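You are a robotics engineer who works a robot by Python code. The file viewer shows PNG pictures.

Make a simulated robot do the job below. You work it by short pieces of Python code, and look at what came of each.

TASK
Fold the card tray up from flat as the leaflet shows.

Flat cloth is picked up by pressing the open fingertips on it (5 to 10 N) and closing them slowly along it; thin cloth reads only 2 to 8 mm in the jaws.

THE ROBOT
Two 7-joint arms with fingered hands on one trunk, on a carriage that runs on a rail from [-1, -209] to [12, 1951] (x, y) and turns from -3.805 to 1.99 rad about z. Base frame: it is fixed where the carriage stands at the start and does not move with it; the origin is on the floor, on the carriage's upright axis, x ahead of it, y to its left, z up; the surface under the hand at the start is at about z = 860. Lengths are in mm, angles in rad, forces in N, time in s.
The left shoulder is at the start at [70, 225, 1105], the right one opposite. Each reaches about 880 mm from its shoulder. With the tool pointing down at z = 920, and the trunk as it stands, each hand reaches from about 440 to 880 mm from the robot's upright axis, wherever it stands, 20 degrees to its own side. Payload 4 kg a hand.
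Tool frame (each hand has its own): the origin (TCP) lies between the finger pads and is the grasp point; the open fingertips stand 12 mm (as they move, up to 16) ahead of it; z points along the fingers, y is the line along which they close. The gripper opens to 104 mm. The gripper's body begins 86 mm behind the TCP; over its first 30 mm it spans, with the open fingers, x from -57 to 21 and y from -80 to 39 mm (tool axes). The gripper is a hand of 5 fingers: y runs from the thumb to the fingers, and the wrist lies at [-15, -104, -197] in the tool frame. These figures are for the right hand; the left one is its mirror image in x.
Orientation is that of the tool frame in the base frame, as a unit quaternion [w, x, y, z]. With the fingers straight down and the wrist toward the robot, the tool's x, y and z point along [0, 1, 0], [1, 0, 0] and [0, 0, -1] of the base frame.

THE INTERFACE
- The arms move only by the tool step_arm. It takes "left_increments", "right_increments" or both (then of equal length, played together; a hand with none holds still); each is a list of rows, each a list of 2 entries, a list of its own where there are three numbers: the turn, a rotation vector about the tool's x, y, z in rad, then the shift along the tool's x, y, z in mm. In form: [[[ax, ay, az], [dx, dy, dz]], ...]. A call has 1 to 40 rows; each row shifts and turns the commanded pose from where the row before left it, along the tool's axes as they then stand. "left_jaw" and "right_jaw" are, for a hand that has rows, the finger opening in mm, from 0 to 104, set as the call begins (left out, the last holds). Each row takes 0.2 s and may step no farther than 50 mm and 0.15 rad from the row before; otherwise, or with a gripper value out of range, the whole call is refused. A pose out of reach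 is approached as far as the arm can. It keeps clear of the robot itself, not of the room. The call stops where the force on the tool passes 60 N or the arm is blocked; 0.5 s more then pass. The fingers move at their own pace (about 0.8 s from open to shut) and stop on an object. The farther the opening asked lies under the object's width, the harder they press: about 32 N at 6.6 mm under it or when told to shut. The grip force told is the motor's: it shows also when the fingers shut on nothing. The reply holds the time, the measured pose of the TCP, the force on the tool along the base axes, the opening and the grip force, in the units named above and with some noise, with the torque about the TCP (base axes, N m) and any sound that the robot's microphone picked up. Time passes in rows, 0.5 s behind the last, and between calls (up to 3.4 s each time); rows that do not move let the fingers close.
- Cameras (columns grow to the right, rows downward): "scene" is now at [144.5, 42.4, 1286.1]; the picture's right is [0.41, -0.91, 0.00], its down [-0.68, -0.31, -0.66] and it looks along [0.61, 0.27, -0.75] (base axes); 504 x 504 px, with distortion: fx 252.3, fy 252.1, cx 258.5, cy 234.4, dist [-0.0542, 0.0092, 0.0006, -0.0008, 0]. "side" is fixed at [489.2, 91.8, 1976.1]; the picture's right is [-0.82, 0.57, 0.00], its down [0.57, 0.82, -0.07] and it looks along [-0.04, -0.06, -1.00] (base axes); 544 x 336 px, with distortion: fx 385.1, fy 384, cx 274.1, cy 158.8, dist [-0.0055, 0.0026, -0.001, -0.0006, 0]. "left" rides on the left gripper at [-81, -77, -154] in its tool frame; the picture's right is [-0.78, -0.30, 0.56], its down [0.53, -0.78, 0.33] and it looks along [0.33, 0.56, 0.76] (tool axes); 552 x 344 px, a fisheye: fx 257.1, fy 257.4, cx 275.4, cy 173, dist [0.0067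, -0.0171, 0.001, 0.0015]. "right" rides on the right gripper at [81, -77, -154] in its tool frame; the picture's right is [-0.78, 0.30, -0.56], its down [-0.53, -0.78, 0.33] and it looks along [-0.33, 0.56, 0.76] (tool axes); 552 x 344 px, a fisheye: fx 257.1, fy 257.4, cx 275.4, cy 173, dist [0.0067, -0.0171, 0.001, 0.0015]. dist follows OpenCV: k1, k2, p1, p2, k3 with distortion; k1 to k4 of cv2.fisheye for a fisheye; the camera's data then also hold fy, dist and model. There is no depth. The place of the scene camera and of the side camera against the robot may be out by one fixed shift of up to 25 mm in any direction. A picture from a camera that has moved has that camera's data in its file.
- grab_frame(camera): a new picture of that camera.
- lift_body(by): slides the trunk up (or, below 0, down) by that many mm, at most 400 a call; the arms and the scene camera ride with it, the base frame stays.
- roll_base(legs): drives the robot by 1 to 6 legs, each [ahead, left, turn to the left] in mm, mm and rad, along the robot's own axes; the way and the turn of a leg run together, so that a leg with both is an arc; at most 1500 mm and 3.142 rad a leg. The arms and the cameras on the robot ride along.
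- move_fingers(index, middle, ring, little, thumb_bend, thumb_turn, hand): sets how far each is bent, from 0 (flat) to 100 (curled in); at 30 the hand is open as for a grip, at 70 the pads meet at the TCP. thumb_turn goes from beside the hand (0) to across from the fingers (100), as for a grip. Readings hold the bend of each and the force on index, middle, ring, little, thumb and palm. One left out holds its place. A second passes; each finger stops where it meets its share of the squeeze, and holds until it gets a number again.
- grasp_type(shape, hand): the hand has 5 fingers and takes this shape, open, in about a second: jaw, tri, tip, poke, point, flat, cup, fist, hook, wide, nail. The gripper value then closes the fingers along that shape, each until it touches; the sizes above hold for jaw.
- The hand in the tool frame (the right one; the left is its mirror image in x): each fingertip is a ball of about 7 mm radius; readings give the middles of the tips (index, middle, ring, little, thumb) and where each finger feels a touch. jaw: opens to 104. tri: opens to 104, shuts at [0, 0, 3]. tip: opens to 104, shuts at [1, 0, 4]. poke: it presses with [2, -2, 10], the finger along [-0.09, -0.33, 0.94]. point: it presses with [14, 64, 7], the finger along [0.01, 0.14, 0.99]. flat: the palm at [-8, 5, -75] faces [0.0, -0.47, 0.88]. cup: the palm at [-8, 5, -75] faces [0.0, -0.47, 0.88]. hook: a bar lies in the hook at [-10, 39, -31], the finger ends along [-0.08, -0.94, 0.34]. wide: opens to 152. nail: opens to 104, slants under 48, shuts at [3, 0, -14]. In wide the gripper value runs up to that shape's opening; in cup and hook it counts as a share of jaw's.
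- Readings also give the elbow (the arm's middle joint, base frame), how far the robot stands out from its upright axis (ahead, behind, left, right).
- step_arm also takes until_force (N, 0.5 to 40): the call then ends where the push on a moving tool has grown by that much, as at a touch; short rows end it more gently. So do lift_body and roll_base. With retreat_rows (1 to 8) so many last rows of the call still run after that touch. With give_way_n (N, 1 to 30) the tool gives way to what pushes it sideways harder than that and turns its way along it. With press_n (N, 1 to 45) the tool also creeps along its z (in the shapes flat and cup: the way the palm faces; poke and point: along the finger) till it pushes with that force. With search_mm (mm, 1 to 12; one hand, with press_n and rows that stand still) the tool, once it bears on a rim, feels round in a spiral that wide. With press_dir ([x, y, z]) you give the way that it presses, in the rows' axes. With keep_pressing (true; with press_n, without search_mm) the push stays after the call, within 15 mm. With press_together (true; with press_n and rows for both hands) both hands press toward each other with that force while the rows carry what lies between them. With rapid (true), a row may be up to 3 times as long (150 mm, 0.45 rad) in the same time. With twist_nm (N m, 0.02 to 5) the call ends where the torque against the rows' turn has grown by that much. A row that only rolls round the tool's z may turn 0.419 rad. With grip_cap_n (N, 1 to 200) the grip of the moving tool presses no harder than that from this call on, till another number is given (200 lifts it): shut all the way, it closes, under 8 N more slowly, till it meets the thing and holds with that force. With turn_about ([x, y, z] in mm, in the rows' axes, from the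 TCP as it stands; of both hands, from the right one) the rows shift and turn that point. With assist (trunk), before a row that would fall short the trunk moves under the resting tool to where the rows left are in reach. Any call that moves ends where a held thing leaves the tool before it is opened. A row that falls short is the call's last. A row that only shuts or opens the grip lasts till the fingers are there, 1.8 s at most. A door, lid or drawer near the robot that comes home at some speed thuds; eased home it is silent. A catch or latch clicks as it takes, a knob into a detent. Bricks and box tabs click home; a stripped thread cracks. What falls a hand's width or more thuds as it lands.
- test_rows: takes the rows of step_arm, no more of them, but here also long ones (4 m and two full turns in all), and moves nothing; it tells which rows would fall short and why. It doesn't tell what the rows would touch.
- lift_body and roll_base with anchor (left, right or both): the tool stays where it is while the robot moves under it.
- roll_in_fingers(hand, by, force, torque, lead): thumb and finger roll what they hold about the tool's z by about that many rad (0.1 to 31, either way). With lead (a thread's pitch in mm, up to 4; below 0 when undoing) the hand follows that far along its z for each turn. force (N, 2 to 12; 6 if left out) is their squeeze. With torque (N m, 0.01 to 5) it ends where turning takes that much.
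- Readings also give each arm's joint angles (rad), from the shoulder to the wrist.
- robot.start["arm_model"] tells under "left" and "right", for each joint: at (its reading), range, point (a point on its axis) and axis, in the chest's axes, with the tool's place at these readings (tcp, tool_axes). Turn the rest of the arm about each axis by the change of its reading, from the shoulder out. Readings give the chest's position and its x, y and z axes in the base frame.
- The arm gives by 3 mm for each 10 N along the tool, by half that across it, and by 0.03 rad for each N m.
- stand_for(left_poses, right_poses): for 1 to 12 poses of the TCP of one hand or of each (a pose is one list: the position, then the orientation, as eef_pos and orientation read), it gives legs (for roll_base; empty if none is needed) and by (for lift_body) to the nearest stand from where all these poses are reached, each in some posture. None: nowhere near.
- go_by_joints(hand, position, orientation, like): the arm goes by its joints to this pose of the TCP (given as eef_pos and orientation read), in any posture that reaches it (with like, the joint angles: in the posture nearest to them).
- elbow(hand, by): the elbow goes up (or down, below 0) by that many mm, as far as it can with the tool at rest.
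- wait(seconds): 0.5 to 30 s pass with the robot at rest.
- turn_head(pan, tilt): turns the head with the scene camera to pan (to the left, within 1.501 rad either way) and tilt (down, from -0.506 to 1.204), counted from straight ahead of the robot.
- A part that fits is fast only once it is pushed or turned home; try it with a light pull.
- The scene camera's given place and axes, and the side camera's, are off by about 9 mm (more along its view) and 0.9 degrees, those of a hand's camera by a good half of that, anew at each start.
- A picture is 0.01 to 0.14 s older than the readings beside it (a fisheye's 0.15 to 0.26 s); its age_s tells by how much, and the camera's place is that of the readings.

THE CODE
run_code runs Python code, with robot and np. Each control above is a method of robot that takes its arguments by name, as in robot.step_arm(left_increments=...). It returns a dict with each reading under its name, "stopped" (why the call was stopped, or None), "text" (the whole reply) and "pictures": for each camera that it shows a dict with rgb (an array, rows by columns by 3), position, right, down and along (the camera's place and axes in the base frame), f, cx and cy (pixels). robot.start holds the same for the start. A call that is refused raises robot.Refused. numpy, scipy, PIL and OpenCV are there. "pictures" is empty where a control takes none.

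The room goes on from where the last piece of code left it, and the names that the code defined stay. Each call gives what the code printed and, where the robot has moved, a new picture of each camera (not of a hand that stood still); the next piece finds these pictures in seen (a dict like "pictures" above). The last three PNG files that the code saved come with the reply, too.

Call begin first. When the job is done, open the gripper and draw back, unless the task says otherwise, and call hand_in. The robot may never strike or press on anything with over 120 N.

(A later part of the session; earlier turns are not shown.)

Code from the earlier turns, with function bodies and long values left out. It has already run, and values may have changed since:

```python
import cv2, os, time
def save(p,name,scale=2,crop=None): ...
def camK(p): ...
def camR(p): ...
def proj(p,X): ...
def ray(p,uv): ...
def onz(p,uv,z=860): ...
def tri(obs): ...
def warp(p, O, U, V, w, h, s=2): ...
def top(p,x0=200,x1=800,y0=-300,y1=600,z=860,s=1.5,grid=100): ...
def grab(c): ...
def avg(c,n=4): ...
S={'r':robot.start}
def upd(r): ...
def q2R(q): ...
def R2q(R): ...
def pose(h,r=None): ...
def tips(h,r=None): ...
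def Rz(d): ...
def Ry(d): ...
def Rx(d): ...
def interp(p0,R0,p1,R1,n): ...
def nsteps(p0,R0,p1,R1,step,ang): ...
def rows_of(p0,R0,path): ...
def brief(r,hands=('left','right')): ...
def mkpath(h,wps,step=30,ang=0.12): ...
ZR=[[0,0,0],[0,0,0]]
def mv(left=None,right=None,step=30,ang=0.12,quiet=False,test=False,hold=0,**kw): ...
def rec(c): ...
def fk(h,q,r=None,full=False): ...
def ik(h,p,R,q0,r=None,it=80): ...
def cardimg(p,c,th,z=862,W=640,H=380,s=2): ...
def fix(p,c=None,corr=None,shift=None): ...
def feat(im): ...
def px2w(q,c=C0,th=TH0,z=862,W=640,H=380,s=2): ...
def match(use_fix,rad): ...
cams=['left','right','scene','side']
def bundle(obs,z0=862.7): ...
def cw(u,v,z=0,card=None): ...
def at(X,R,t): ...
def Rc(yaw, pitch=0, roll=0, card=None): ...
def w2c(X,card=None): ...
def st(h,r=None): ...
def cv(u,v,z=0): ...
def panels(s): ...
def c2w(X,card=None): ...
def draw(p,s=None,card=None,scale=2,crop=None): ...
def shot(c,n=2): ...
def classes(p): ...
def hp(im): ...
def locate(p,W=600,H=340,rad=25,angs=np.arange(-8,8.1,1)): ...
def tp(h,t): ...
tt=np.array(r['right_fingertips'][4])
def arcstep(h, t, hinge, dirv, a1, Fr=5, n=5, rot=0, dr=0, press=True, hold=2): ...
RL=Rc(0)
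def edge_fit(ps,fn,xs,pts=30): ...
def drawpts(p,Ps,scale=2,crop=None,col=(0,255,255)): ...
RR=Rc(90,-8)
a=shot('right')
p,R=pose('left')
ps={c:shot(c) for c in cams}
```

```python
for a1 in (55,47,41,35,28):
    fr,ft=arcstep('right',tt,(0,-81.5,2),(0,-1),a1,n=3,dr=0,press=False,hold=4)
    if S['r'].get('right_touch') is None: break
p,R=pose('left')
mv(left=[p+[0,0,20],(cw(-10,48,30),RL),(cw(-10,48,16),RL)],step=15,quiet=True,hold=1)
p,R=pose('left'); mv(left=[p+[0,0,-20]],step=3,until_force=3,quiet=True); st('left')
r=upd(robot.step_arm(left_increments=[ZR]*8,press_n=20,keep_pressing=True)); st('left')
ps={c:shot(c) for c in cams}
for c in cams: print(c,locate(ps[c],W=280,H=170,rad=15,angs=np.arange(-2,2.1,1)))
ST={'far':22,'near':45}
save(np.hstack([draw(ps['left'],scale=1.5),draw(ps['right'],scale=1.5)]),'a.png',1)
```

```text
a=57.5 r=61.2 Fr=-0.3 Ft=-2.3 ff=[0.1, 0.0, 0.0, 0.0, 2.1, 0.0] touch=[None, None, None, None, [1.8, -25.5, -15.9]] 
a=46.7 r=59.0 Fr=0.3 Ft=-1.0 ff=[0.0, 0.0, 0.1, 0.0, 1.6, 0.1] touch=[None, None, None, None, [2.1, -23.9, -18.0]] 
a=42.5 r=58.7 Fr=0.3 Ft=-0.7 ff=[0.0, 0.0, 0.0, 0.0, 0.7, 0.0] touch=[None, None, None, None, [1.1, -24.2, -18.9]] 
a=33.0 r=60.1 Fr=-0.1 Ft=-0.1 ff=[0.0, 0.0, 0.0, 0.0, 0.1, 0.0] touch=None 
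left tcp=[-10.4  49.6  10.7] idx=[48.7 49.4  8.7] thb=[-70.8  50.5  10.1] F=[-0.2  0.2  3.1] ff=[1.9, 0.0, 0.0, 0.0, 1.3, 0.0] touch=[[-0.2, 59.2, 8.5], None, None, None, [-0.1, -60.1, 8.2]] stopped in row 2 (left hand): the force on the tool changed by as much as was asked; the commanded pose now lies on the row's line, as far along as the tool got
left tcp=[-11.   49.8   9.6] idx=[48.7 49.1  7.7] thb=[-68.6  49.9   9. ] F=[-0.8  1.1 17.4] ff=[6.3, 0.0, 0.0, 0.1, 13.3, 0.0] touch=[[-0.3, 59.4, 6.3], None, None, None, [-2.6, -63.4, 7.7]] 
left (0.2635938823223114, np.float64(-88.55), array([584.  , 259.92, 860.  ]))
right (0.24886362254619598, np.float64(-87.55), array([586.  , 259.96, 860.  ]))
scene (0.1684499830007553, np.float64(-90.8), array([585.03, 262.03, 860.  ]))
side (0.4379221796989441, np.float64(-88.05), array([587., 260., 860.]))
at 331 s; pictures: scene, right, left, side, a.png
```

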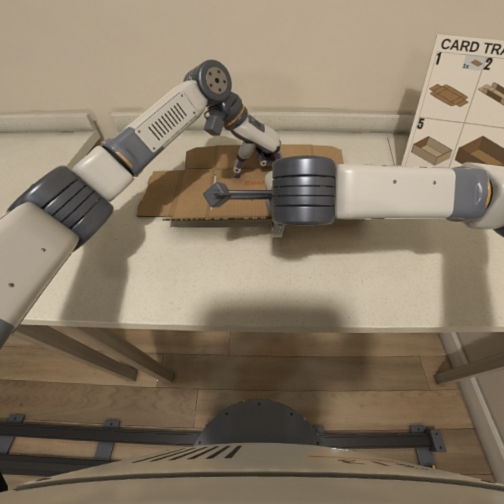

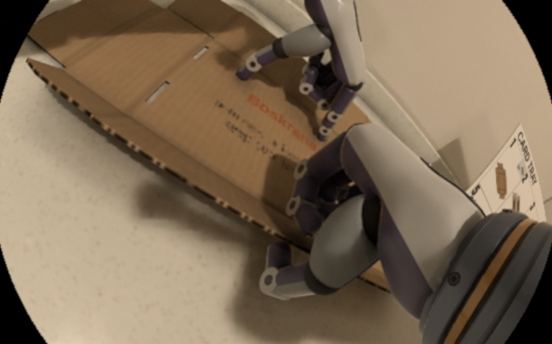

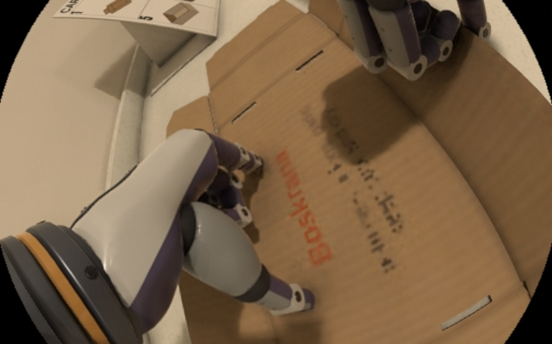

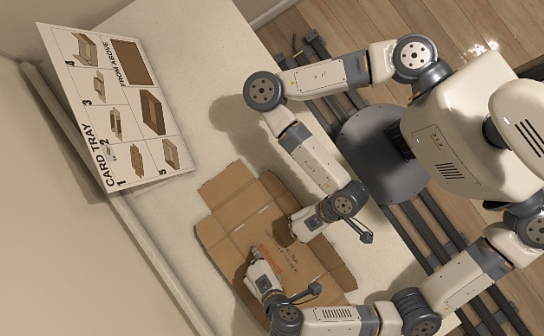

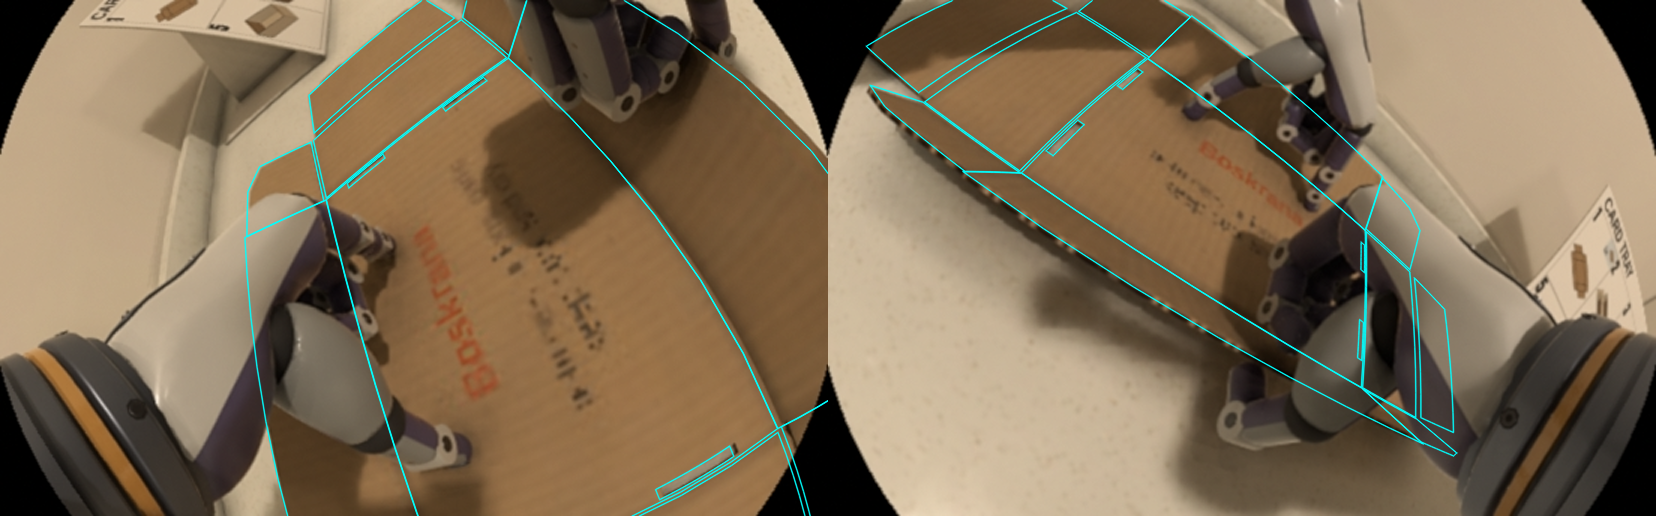

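```python
CARD={'c':np.array([586,260,860.]),'th':-88.2}
for a1,dr in ((50,0),(68,0),(84,0),(97,0),(109,0)):
    fr,ft=arcstep('right',tt,(0,-81.5,2),(0,-1),a1,n=5,dr=60-np.hypot(*(tp('right',tt)[1:]-[-81.5,2])),press=False,hold=3)
    if abs(fr)>8 or abs(ft)>10: break
st('left');st('right')
a=shot('right')
for a1 in (95,82,65):
    fr,ft=arcstep('right',tt,(0,-81.5,2),(0,-1),a1,n=4,dr=0,press=False,hold=3)
ps={c:shot(c) for c in cams}
ST={'far':22,'near':88}
save(np.hstack([draw(a,{'far':22,'near':117},scale=1.5),draw(ps['right'],scale=1.5)]),'a.png',1)
save(draw(ps['left'],scale=2),'b.png',1)
```

```text
a=49.3 r=60.6 Fr=-0.9 Ft=-2.3 ff=[0.0, 0.0, 0.1, 0.0, 1.9, 0.0] touch=[None, None, None, None, [2.4, -25.0, -16.8]] 
a=68.9 r=59.1 Fr=-1.3 Ft=-4.0 ff=[0.0, 0.0, 0.0, 0.0, 3.8, 0.0] touch=[None, None, None, None, [2.2, -25.1, -15.2]] 
a=82.8 r=60.2 Fr=-2.1 Ft=-4.2 ff=[0.1, 0.0, 0.1, 0.1, 3.9, 0.0] touch=[None, None, None, None, [1.1, -24.6, -13.7]] 
a=96.3 r=61.5 Fr=-1.4 Ft=-4.3 ff=[0.1, 0.0, 0.0, 0.1, 4.2, 0.0] touch=[None, None, None, None, [-1.6, -25.2, -5.8]] 
a=108.0 r=60.2 Fr=-0.9 Ft=-4.8 ff=[0.0, 0.0, 0.1, 0.0, 4.5, 0.1] touch=[None, None, None, None, [-2.3, -25.9, -5.8]] 
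left tcp=[-10.7  51.    9.5] idx=[49.  50.2  7.5] thb=[-68.9  51.1   9.1] F=[-0.6  2.4 19.8] ff=[6.2, 0.0, 0.0, 0.0, 13.6, 0.1] touch=[[-0.1, 61.2, 5.6], None, None, None, [-3.4, -65.3, 7.8]] 
right tcp=[  9.6 -30.5  48.2] idx=[  5.5 -51.5  88.6] thb=[  7.5 -63.1  57.7] F=[ 0.  -4.9  0.7] ff=[0.0, 0.0, 0.1, 0.0, 4.5, 0.1] touch=[None, None, None, None, [-2.3, -25.9, -5.8]] 
a=96.5 r=59.7 Fr=0.9 Ft=-1.6 ff=[0.0, 0.0, 0.0, 0.0, 2.1, 0.0] touch=[None, None, None, None, [-1.6, -25.2, -6.0]] 
a=82.1 r=58.9 Fr=-0.1 Ft=-0.9 ff=[0.1, 0.0, 0.0, 0.0, 0.8, 0.0] touch=[None, None, None, None, [1.6, -22.5, -14.1]] 
a=64.8 r=57.9 Fr=0.3 Ft=-0.2 ff=[0.0, 0.1, 0.1, 0.0, 0.0, 0.0] touch=None
at 348 s; pictures: scene, right, side, a.png, b.png
```

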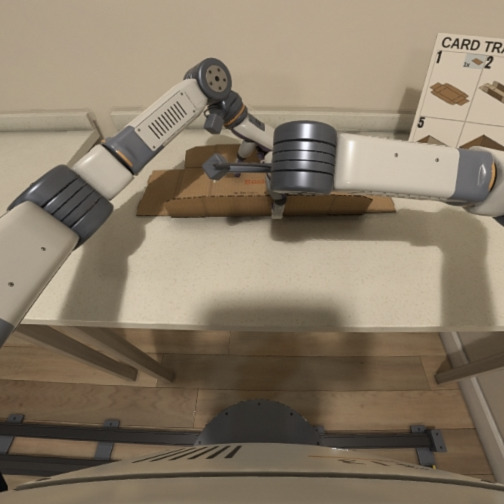

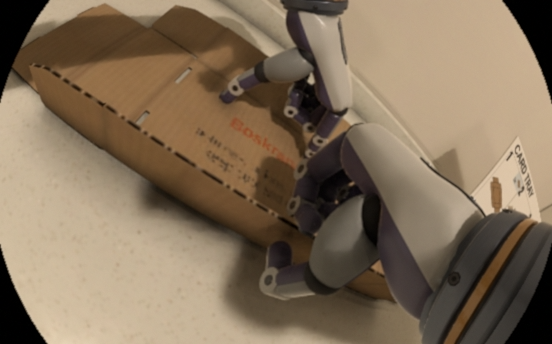

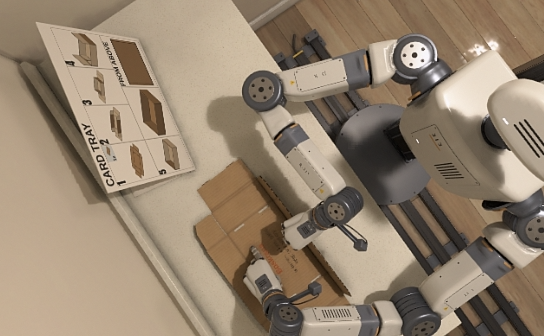

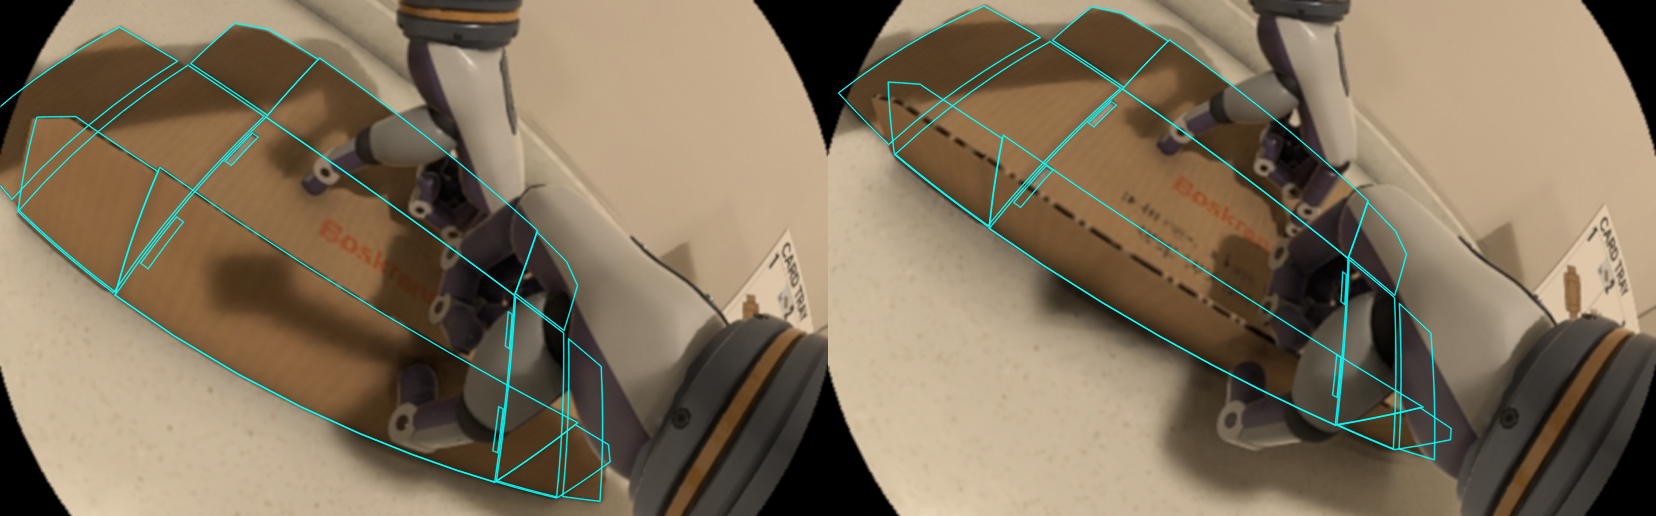

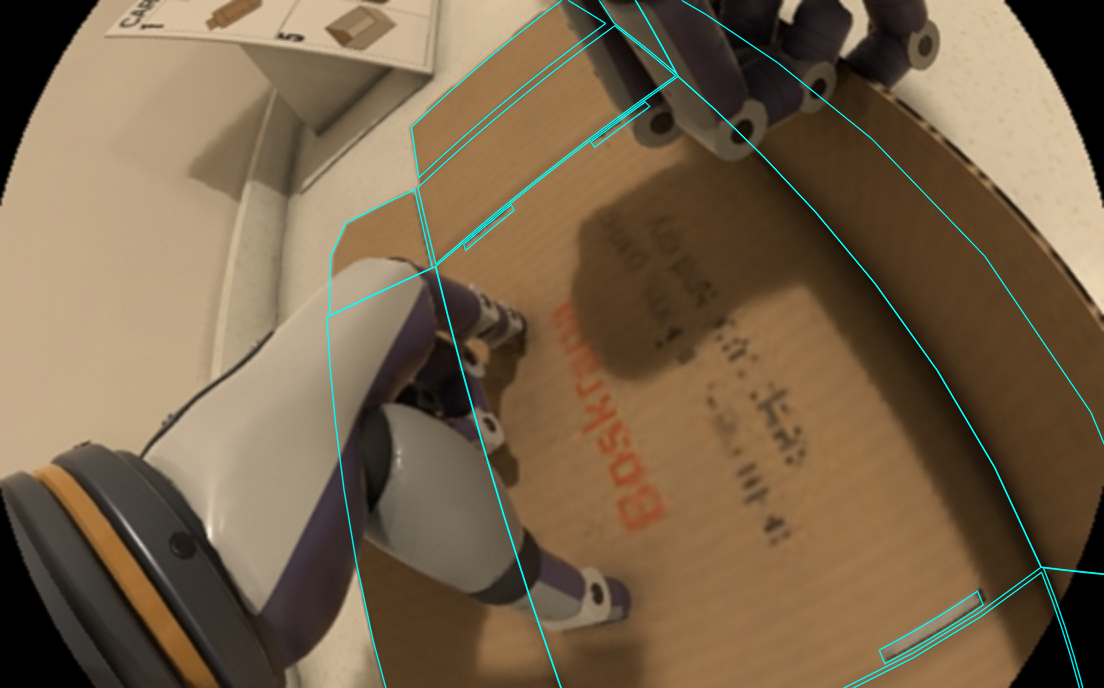

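```python
def sample(im,q): return cv2.remap(im,q[None,:,0].astype(np.float32),q[None,:,1].astype(np.float32),cv2.INTER_LINEAR)[0]
def fitwall(ps,key,angs,s0=None):
    # score: dashed (fluted) top edge has strong variation along its length
    out=[]
    for p in ps:
        g=np.log(p['rgb'][...,0].astype(np.float32)+10); sc=[]
        for a in angs:
            s=dict(ST if s0 is None else s0); s[key]=a; P=panels(s)[key]
            L=np.linspace(P[2],P[3],250)-[0,0,0.7]; q=proj(p,c2w(L)); v=sample(g,q)
            ok=(q[:,0]>2)&(q[:,0]<g.shape[1]-3)&(q[:,1]>2)&(q[:,1]<g.shape[0]-3)
            d=np.abs(v-cv2.GaussianBlur(v[None],(0,0),4)[0])
            sc.append(np.mean(np.clip(d[ok],0,.25)) if ok.sum()>20 else 0)
        k=int(np.argmax(sc)); out.append((p['cam'],float(angs[k]),round(float(sc[k]/(np.median(sc)+1e-6)),1)))
    return out
print(fitwall([ps['right'],ps['left'],ps['scene']],'near',np.arange(60,100,.5)))
def fold(h,t,hinge,dirv,angs,rad,hold=2):
    dv=np.array([dirv[0],dirv[1],0.])
    for a1 in angs:
        d=tp(h,t)-np.array(hinge,float)
        fr,ft=arcstep(h,t,hinge,dirv,a1,n=5,dr=rad-np.hypot(d@dv,d[2]),press=False,hold=hold)
        if abs(fr)>9 or abs(ft)>11 or S['r']['stopped']: print('ABORT'); return False
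    return True
fold('right',tt,(0,-81.5,2),(0,-1),(85,105,116,124),59)
st('left');a=shot('right')
fold('right',tt,(0,-81.5,2),(0,-1),(100,80,62),59)
ps={c:shot(c) for c in cams}
print(fitwall([ps['right'],ps['left'],ps['scene']],'near',np.arange(60,100,.5)))
save(np.hstack([draw(a,{'far':22,'near':133},scale=1.5),draw(ps['right'],scale=1.5)]),'a.png',1)
```

```text
[('right', 79.0, 3.2), ('left', 75.5, 2.5), ('scene', 81.0, 3.2)]
a=86.2 r=60.6 Fr=-0.3 Ft=-1.4 ff=[0.1, 0.1, 0.0, 0.1, 1.4, 0.0] touch=[None, None, None, None, [2.5, -23.8, -14.4]] 
a=102.8 r=59.8 Fr=0.5 Ft=-3.2 ff=[0.0, 0.0, 0.0, 0.1, 3.5, 0.1] touch=[None, None, None, None, [-0.9, -25.3, -5.8]] 
a=115.6 r=58.5 Fr=-1.4 Ft=-4.9 ff=[0.0, 0.0, 0.0, 0.1, 4.8, 0.0] touch=[None, None, None, None, [-1.5, -26.8, -6.3]] 
a=123.9 r=58.9 Fr=-1.2 Ft=-5.5 ff=[0.0, 0.1, 0.0, 0.0, 5.1, 0.0] touch=[None, None, None, None, [-2.2, -25.5, -5.8]] 
left tcp=[-10.5  49.1   9.8] idx=[49.8 48.6  7. ] thb=[-69.9  49.9   8.8] F=[ 0.4  3.3 19.1] ff=[5.9, 0.0, 0.0, 0.1, 13.6, 0.0] touch=[[-0.6, 59.8, 5.8], None, None, None, [-3.2, -64.4, 7.4]] 
a=102.4 r=59.5 Fr=0.9 Ft=-1.1 ff=[0.0, 0.0, 0.0, 0.0, 1.1, 0.0] touch=[None, None, None, None, [-1.9, -24.6, -6.7]] 
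a=79.1 r=59.4 Fr=0.1 Ft=-0.1 ff=[0.2, 0.1, 0.0, 0.0, 0.0, 0.0] touch=None 
a=62.4 r=58.5 Fr=1.1 Ft=1.3 ff=[0.4, 0.0, 0.0, 0.0, 0.0, 0.1] touch=[[5.8, -13.1, -32.2], None, None, None, None] 
[('right', 79.0, 3.3), ('left', 75.0, 2.4), ('scene', 80.0, 2.4)]
at 362 s; pictures: scene, right, side, a.png
```

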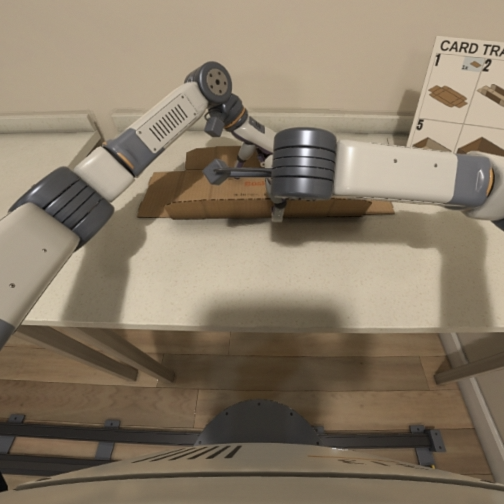

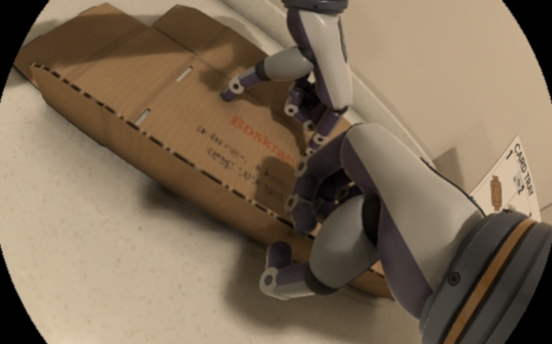

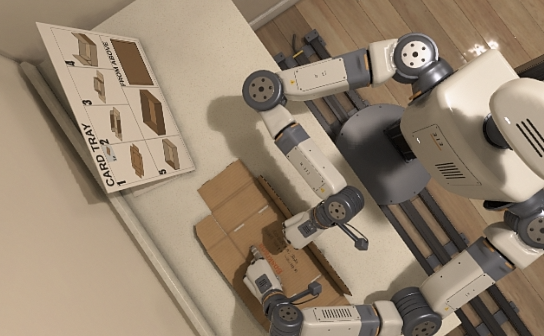

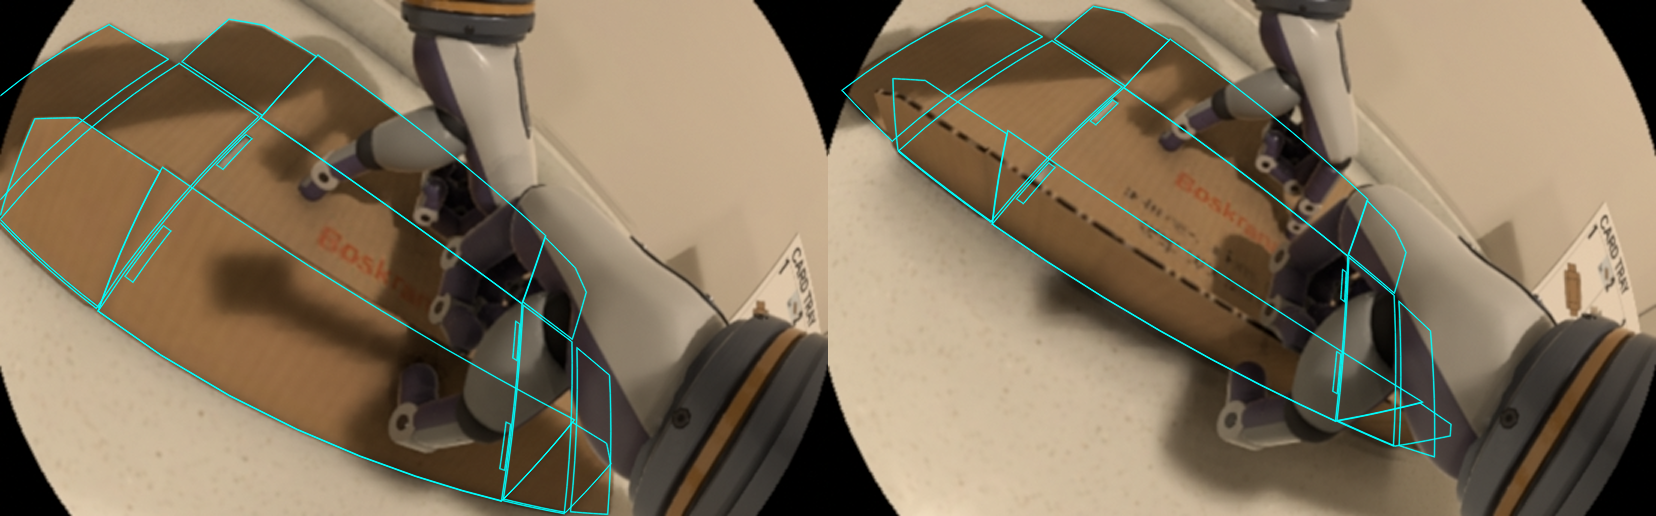

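```python
p,R=pose('right'); mv(right=[p+cv(0,16,8),p+cv(0,14,45),p+cv(20,-30,60)],step=5,quiet=True,hold=3); st('right')
ps={c:shot(c) for c in cams}
print(fitwall([ps['right'],ps['left'],ps['scene']],'near',np.arange(60,105,.5)))
for c in cams: print(c,locate(ps[c],W=280,H=170,rad=15,angs=np.arange(-2,2.1,1)))
save(np.hstack([draw(ps['left'],scale=1.5),draw(ps['right'],scale=1.5)]),'a.png',1)
```

```text
right tcp=[  31.1 -107.7  102.2] idx=[  26.3 -128.4  142.5] thb=[  29.  -139.5  112.6] F=[ 0.  -0.3  0.2] ff=[0.0, 0.0, 0.1, 0.1, 0.0, 0.1] touch=None 
[('right', 88.0, 3.8), ('left', 85.5, 5.4), ('scene', 90.0, 2.8)]
left (0.20388394594192505, np.float64(-86.95), array([585.  , 259.95, 860.  ]))
right (0.305131196975708, np.float64(-87.95), array([586., 260., 860.]))
scene (0.18409109115600586, np.float64(-86.95), array([591.99, 260.32, 860.  ]))
side (0.3811083137989044, np.float64(-87.95), array([588.03, 259.07, 860.  ]))
at 370 s; pictures: scene, right, side, a.png
```

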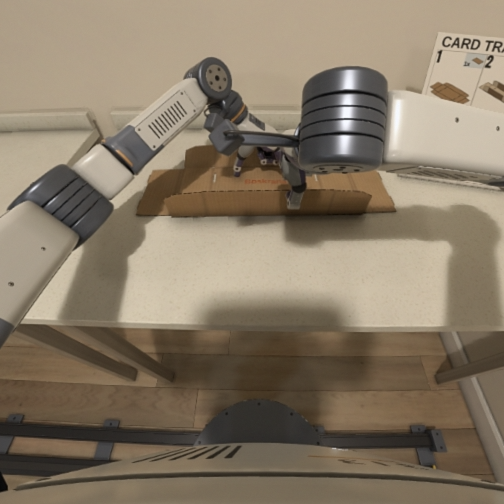

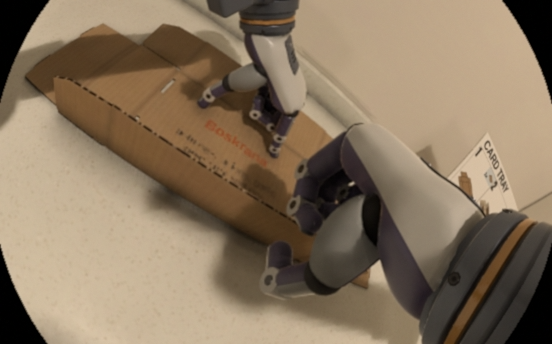

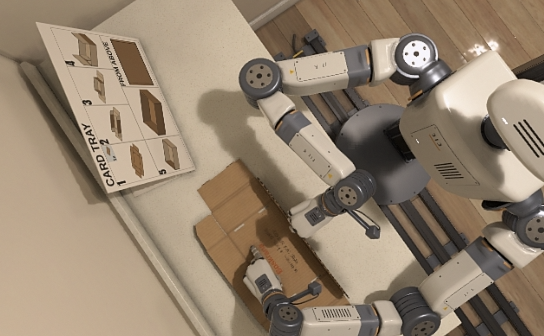

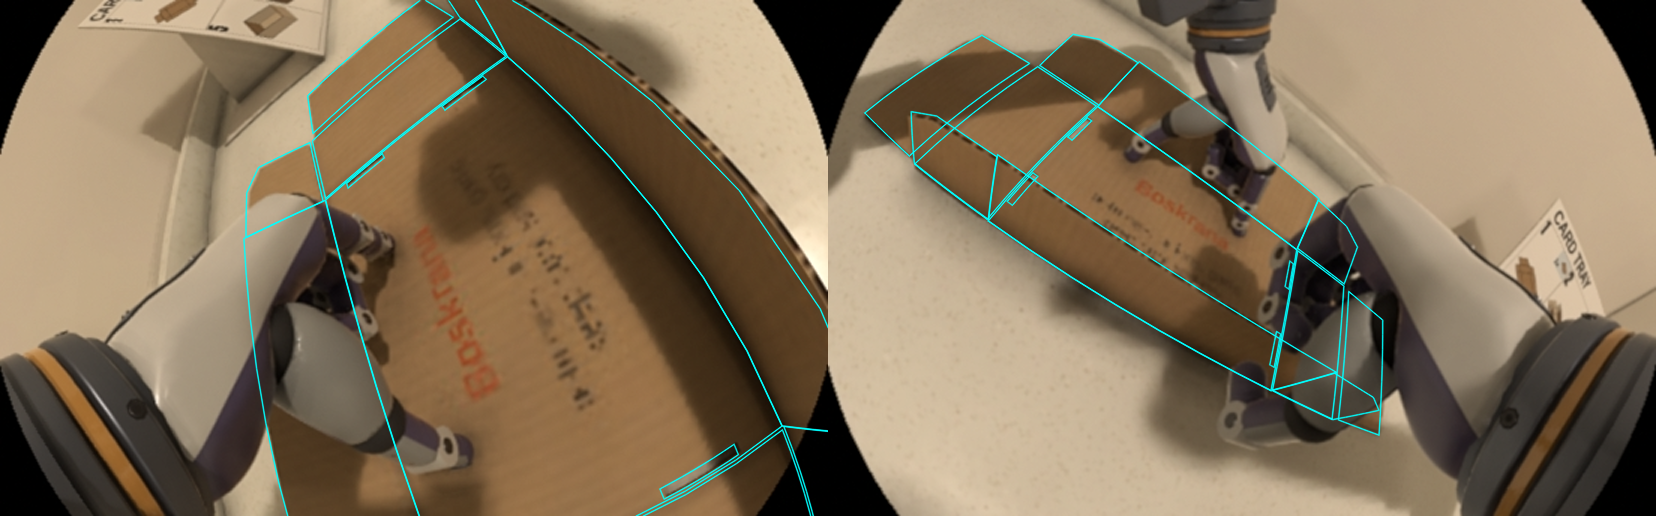

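```python
CARD={'c':np.array([586,260,860.]),'th':-87.9}; ST={'far':22,'near':87}
p,R=pose('right'); mv(right=[p+cv(60,0,50)],quiet=True)
r=upd(robot.grasp_type(shape='nail',hand='right'))
r=upd(robot.step_arm(right_increments=[ZR]*5,right_jaw=40)); ti=np.array(r['right_fingertips'][0]); print(ti)
p,R=pose('left'); RL=Rc(0,1)
mv(left=[p+[0,0,20],(cw(-82,-32,32),RL),(cw(-82,-32,17),RL)],step=15,quiet=True,hold=1)
p,R=pose('left'); mv(left=[p+[0,0,-20]],step=3,until_force=3,quiet=True); st('left')
r=upd(robot.step_arm(left_increments=[ZR]*8,press_n=22,keep_pressing=True)); st('left')
RR=Rc(90,10)
ps={c:shot(c) for c in cams}
print(fitwall([ps['right'],ps['left'],ps['scene']],'near',np.arange(70,105,.5)))
save(draw(ps['left'],scale=2),'a.png',1)
mv(right=[at(cw(40,175,130),RR,ti),at(cw(22,172,60),RR,ti)],test=True)
```

```text
[  0.7  27.3 -14.7]
left tcp=[-83.8 -32.1  12.2] idx=[-27.1 -33.2   9.9] thb=[-143.5  -32.    10.8] F=[ 0.6 -0.   4.3] ff=[2.6, 0.0, 0.1, 0.1, 1.3, 0.0] touch=[[-0.4, 56.4, 7.6], None, None, None, [0.3, -60.6, 7.6]] stopped in row 2 (left hand): the force on the tool changed by as much as was asked; the commanded pose now lies on the row's line, as far along as the tool got
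left tcp=[-81.6 -32.6  11.6] idx=[-26.9 -33.5   9. ] thb=[-141.6  -32.5    8.9] F=[ 0.3  0.4 19. ] ff=[12.9, 0.0, 0.0, 0.0, 10.2, 0.0] touch=[[-2.5, 60.1, 8.4], None, None, None, [-1.7, -64.5, 6.3]] 
[('right', 87.5, 4.7), ('left', 85.5, 8.0), ('scene', 90.5, 5.9)]
every row is in reach
right fingertips at the last pose, as now bent (base frame): [[759.0, 245.0, 919.0], [734.0, 234.0, 956.0], [733.0, 218.0, 966.0], [734.0, 206.0, 972.0], [705.0, 243.0, 929.0]]
at 384 s; pictures: scene, right, left, side, a.png
```

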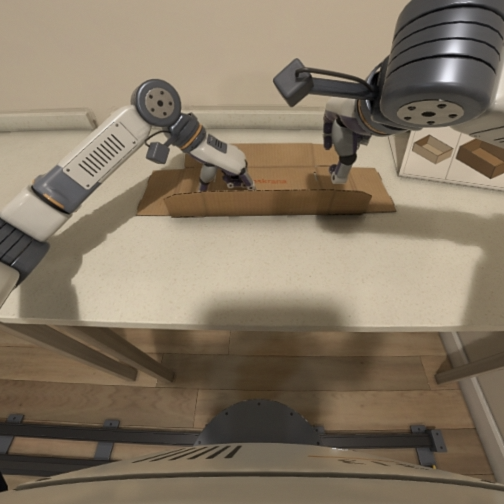

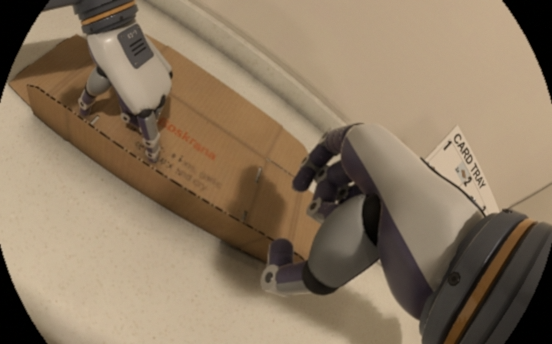

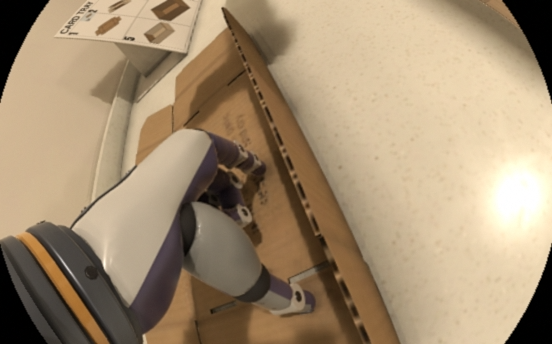

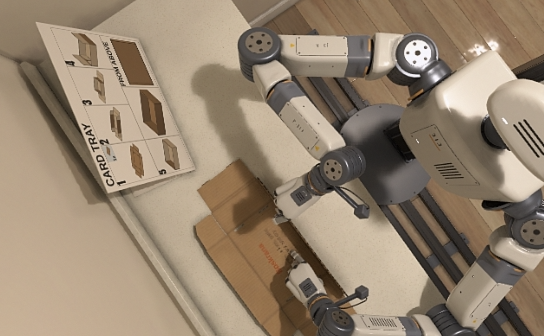

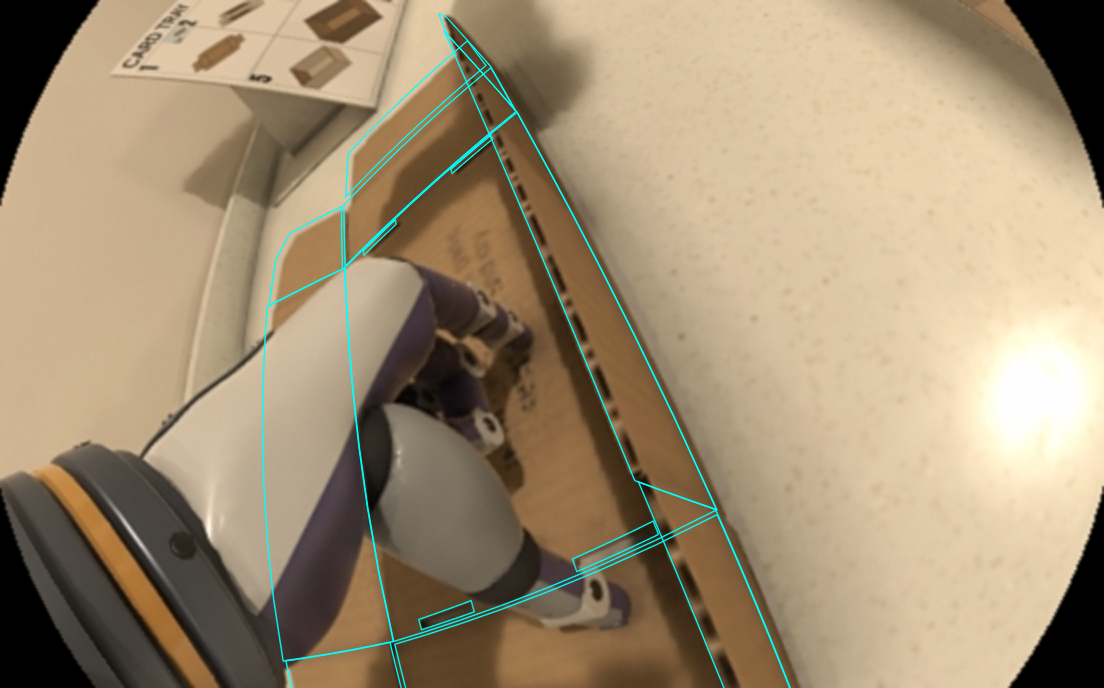

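```python
mv(right=[at(cw(40,170,130),RR,ti),at(cw(22,164,60),RR,ti)],quiet=True,hold=1)
mv(right=[at(cw(22,164,14),RR,ti)],step=5,quiet=True,hold=2); st('right')
mv(right=[at(cw(22,141,14),RR,ti)],step=3,quiet=True,hold=2); st('right')
a=shot('right')
fold('right',ti,(0,81.5,2),(0,1),(22,36,52,66),59)
st('left'); save(a,'a.png',2)
```

```text
right tcp=[ 22.4 135.7   7.5] idx=[ 21.6 165.1  17.3] thb=[ 21.3 110.3  27.1] F=[0.2 0.1 0.4] ff=[0.0, 0.5, 0.1, 0.1, 0.0, 0.0] touch=[None, [-10.5, 12.2, -24.2], None, None, None] 
right tcp=[ 22.3 113.7   6.2] idx=[ 21.6 145.3  13.1] thb=[20.7 88.4 25.9] F=[0.3 9.5 3. ] ff=[11.1, 11.1, 0.1, 0.0, 0.0, 0.0] touch=[[1.1, 31.0, -18.2], [-10.8, 33.6, -23.0], None, None, None] 
a=19.5 r=59.1 Fr=11.0 Ft=-3.4 ff=[25.5, 21.5, 0.0, 0.0, 0.1, 0.0] touch=[[1.7, 28.4, -16.1], [-10.1, 36.5, -22.8], None, None, None] 
ABORT
left tcp=[-81.5 -33.2  11.3] idx=[-27.  -34.6   8.8] thb=[-141.   -33.2    9.5] F=[-1.7 -2.8 23.1] ff=[13.6, 0.0, 0.1, 0.0, 9.6, 0.0] touch=[[-3.3, 59.4, 9.6], None, None, None, [-2.0, -64.3, 6.4]]
at 397 s; pictures: scene, right, side, a.png
```

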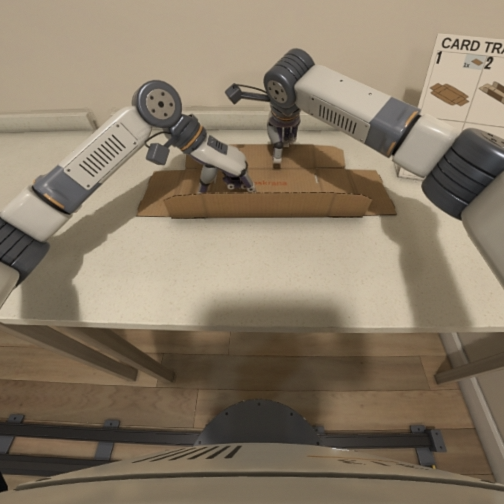

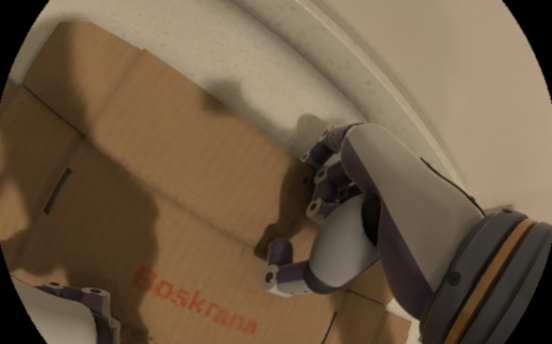

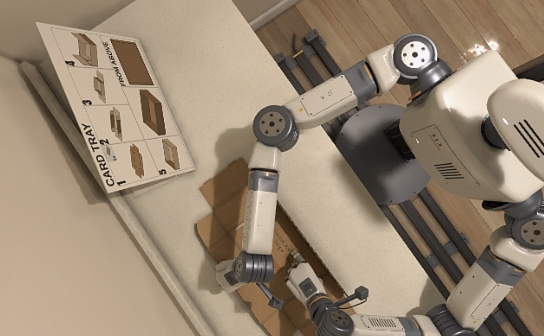

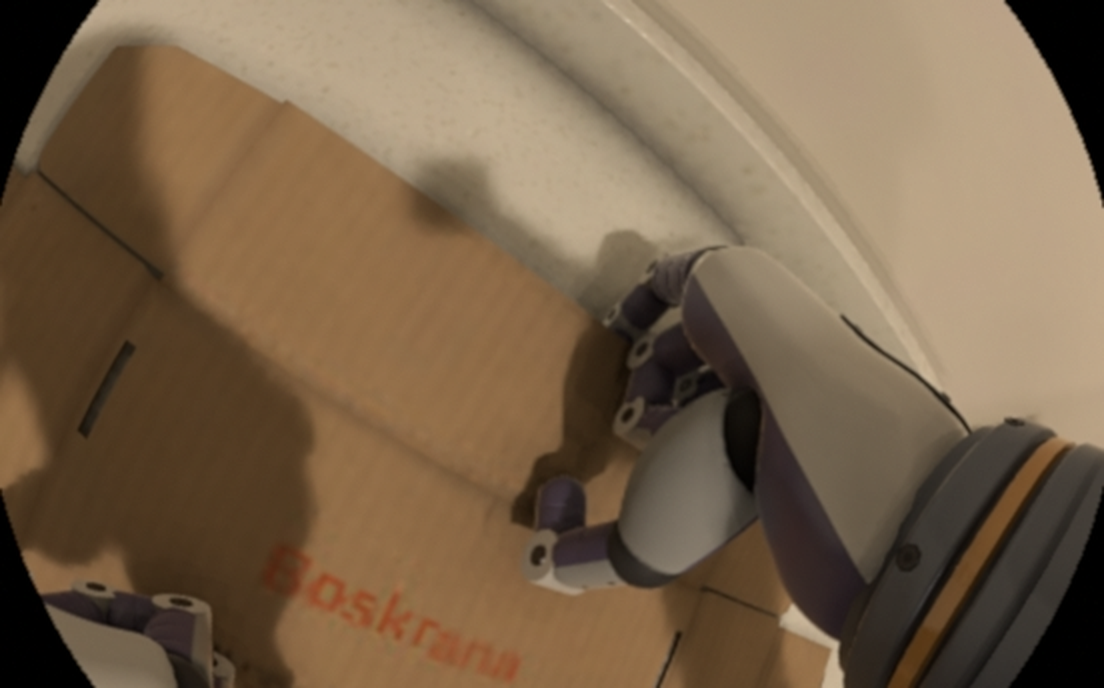

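```python
r=upd(robot.move_fingers(hand='right',middle=100,ring=100,little=100)); st('right'); print(r['right_fingertips'],r['right_bend'])
p,R=pose('right'); mv(right=[p+cv(0,6,-2),p+cv(0,22,-4)],step=2,quiet=True,hold=2); st('right'); st('left')
print(S['r']['right_fingertips'],S['r']['right_bend'])
save(draw(shot('right'),scale=2),'a.png',1)
```

```text
right tcp=[ 26.3 109.8  14.7] idx=[ 24.1 135.9  25. ] thb=[24.5 84.5 34.3] F=[ 3.5 14.2  2.4] ff=[16.0, 12.6, 0.0, 0.0, 0.0, 0.0] touch=[[2.3, 21.5, -17.8], [-10.2, 25.8, -25.1], None, None, None] 
[[2.5, 23.9, -14.7], [-10.1, -6.1, -58.1], [-24.9, -10.9, -62.0], [-35.7, -9.5, -66.8], [1.2, -28.3, -15.0]] [70.0, 100.0, 100.0, 100.0, 43.0, 100.0]
right tcp=[ 19.9 123.6   5.2] idx=[ 17.5 147.3  16.9] thb=[18.4 98.4 25. ] F=[-1.8 -7.6 -2.9] ff=[12.9, 12.6, 0.0, 0.0, 0.0, 0.0] touch=[[2.1, 19.3, -18.8], [-9.2, 23.4, -25.0], None, None, None] 
left tcp=[-83.  -32.9  11.6] idx=[-28.5 -31.6   8.4] thb=[-141.5  -35.7   10.8] F=[-0.7  2.2 21.2] ff=[12.7, 0.0, 0.0, 0.0, 10.0, 0.1] touch=[[-1.0, 58.3, 8.2], None, None, None, [-1.6, -63.9, 8.4]] 
[[2.4, 21.3, -15.8], [-9.8, -10.4, -59.1], [-24.9, -10.9, -62.0], [-35.7, -9.5, -66.8], [1.2, -28.3, -15.0]] [71.0, 100.0, 100.0, 100.0, 43.0, 100.0]
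at 404 s; pictures: scene, right, side, a.png
```

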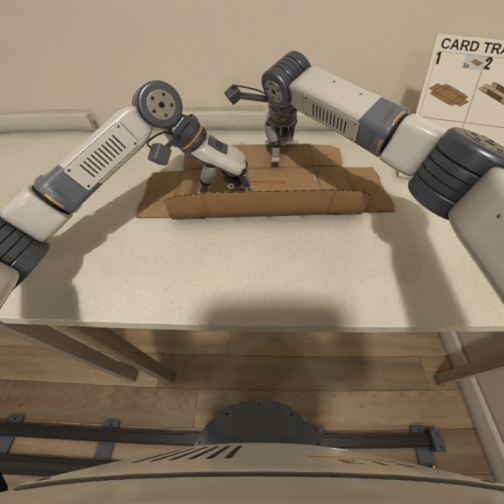

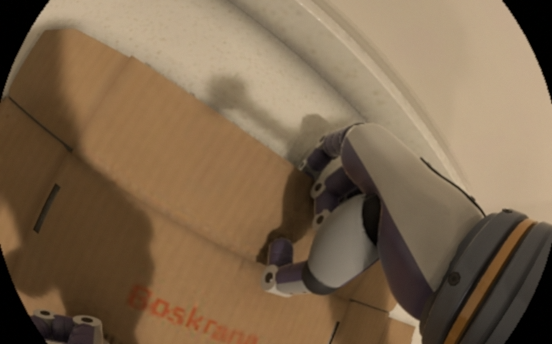

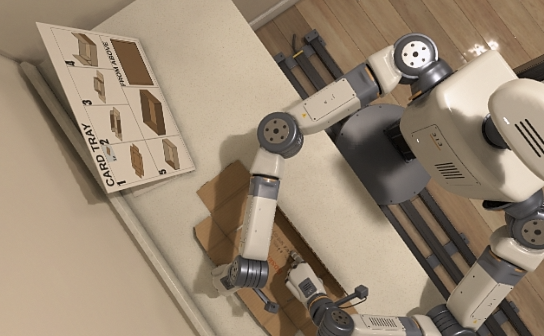

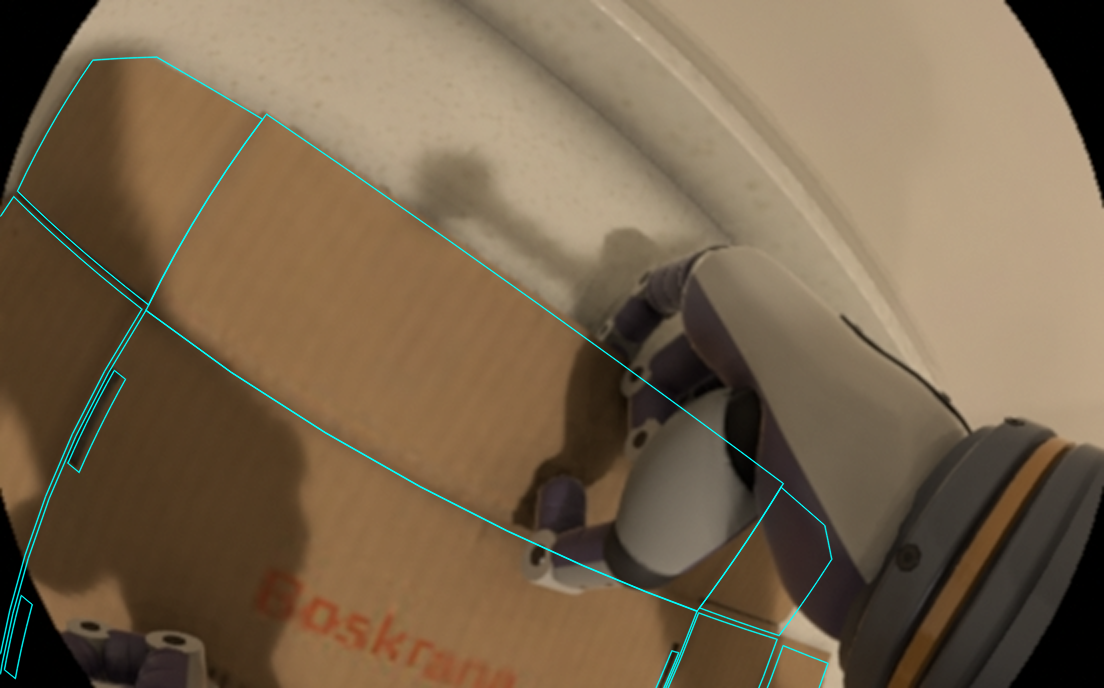

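```python
r=upd(robot.move_fingers(hand='right',index=58)); st('right'); print(r['right_fingertips'],r['right_bend'])
if max(r['right_finger forces'])<7:
    p,R=pose('right'); mv(right=[p+cv(0,16,1)],step=2,quiet=True,hold=2); st('right')
print(S['r']['right_fingertips'],S['r']['right_bend'])
```

```text
right tcp=[ 23.2 125.6   9. ] idx=[ 18.3 145.6   8. ] thb=[ 21.7 100.4  28.7] F=[-0.6 -1.7  0.1] ff=[2.3, 0.0, 0.1, 0.1, 0.0, 0.1] touch=[[8.0, 19.1, 5.2], None, None, None, None] 
[[5.0, 19.8, -2.6], [-9.6, -4.8, -59.6], [-24.9, -10.9, -62.0], [-35.7, -9.5, -66.8], [1.2, -28.3, -15.0]] [64.0, 100.0, 100.0, 100.0, 43.0, 100.0]
right tcp=[ 23.3 140.4  10.8] idx=[ 19.  167.8   9.2] thb=[ 21.8 115.2  30.4] F=[ 1.8 -0.9  6.2] ff=[2.1, 0.0, 0.0, 0.0, 0.0, 0.0] touch=[[9.3, 26.4, 7.1], None, None, None, None] 
[[4.4, 27.2, -3.1], [-9.6, -4.8, -59.6], [-24.9, -10.9, -62.0], [-35.7, -9.5, -66.8], [1.2, -28.3, -15.0]] [57.0, 100.0, 100.0, 100.0, 43.0, 100.0]
at 410 s; pictures: scene, right, side
```

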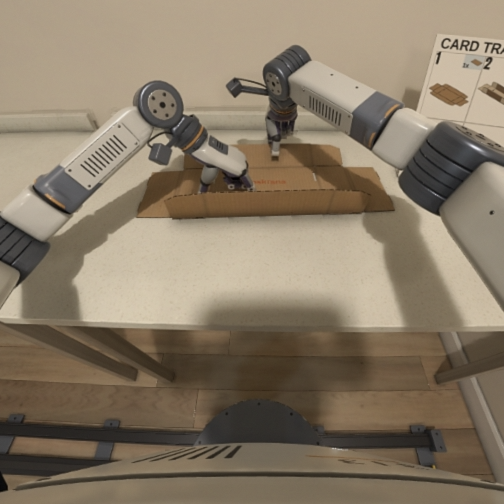

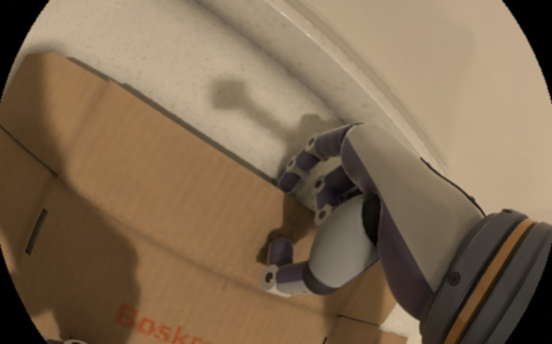

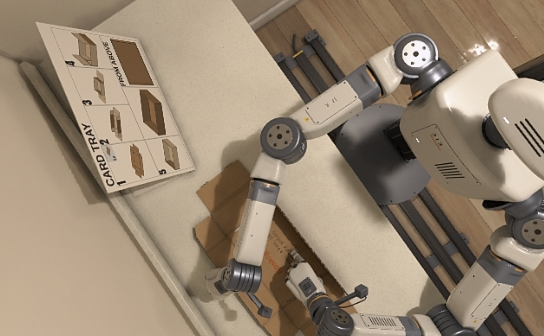

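```python
p,R=pose('right'); mv(right=[p+cv(0,2,10),p+cv(10,2,60),p+cv(60,-20,110)],step=10,quiet=True,hold=1)
r=upd(robot.grasp_type(shape='hook',hand='right')); print(r['right_fingertips'],r['right_bend'])
ps={c:shot(c) for c in cams}
for c in cams: print(c,locate(ps[c],W=280,H=170,rad=15,angs=np.arange(-2,6.1,1)))
```

```text
[[8.0, 34.5, -16.7], [-10.5, 39.6, -9.2], [-28.6, 33.2, -14.9], [-46.7, 25.8, -28.2], [49.1, 49.2, -41.6]] [58.0, 50.0, 55.0, 61.0, 78.0, 15.0]
left (0.11948525160551071, np.float64(-86.65), array([585.59, 266.99, 860.  ]))
right (0.25644466280937195, np.float64(-86.9), array([588.05, 259.11, 860.  ]))
scene (0.19516898691654205, np.float64(-90.4), array([594.03, 263.94, 860.  ]))
side (0.25052839517593384, np.float64(-86.65), array([588.  , 260.12, 860.  ]))
at 419 s; pictures: scene, right, side
```

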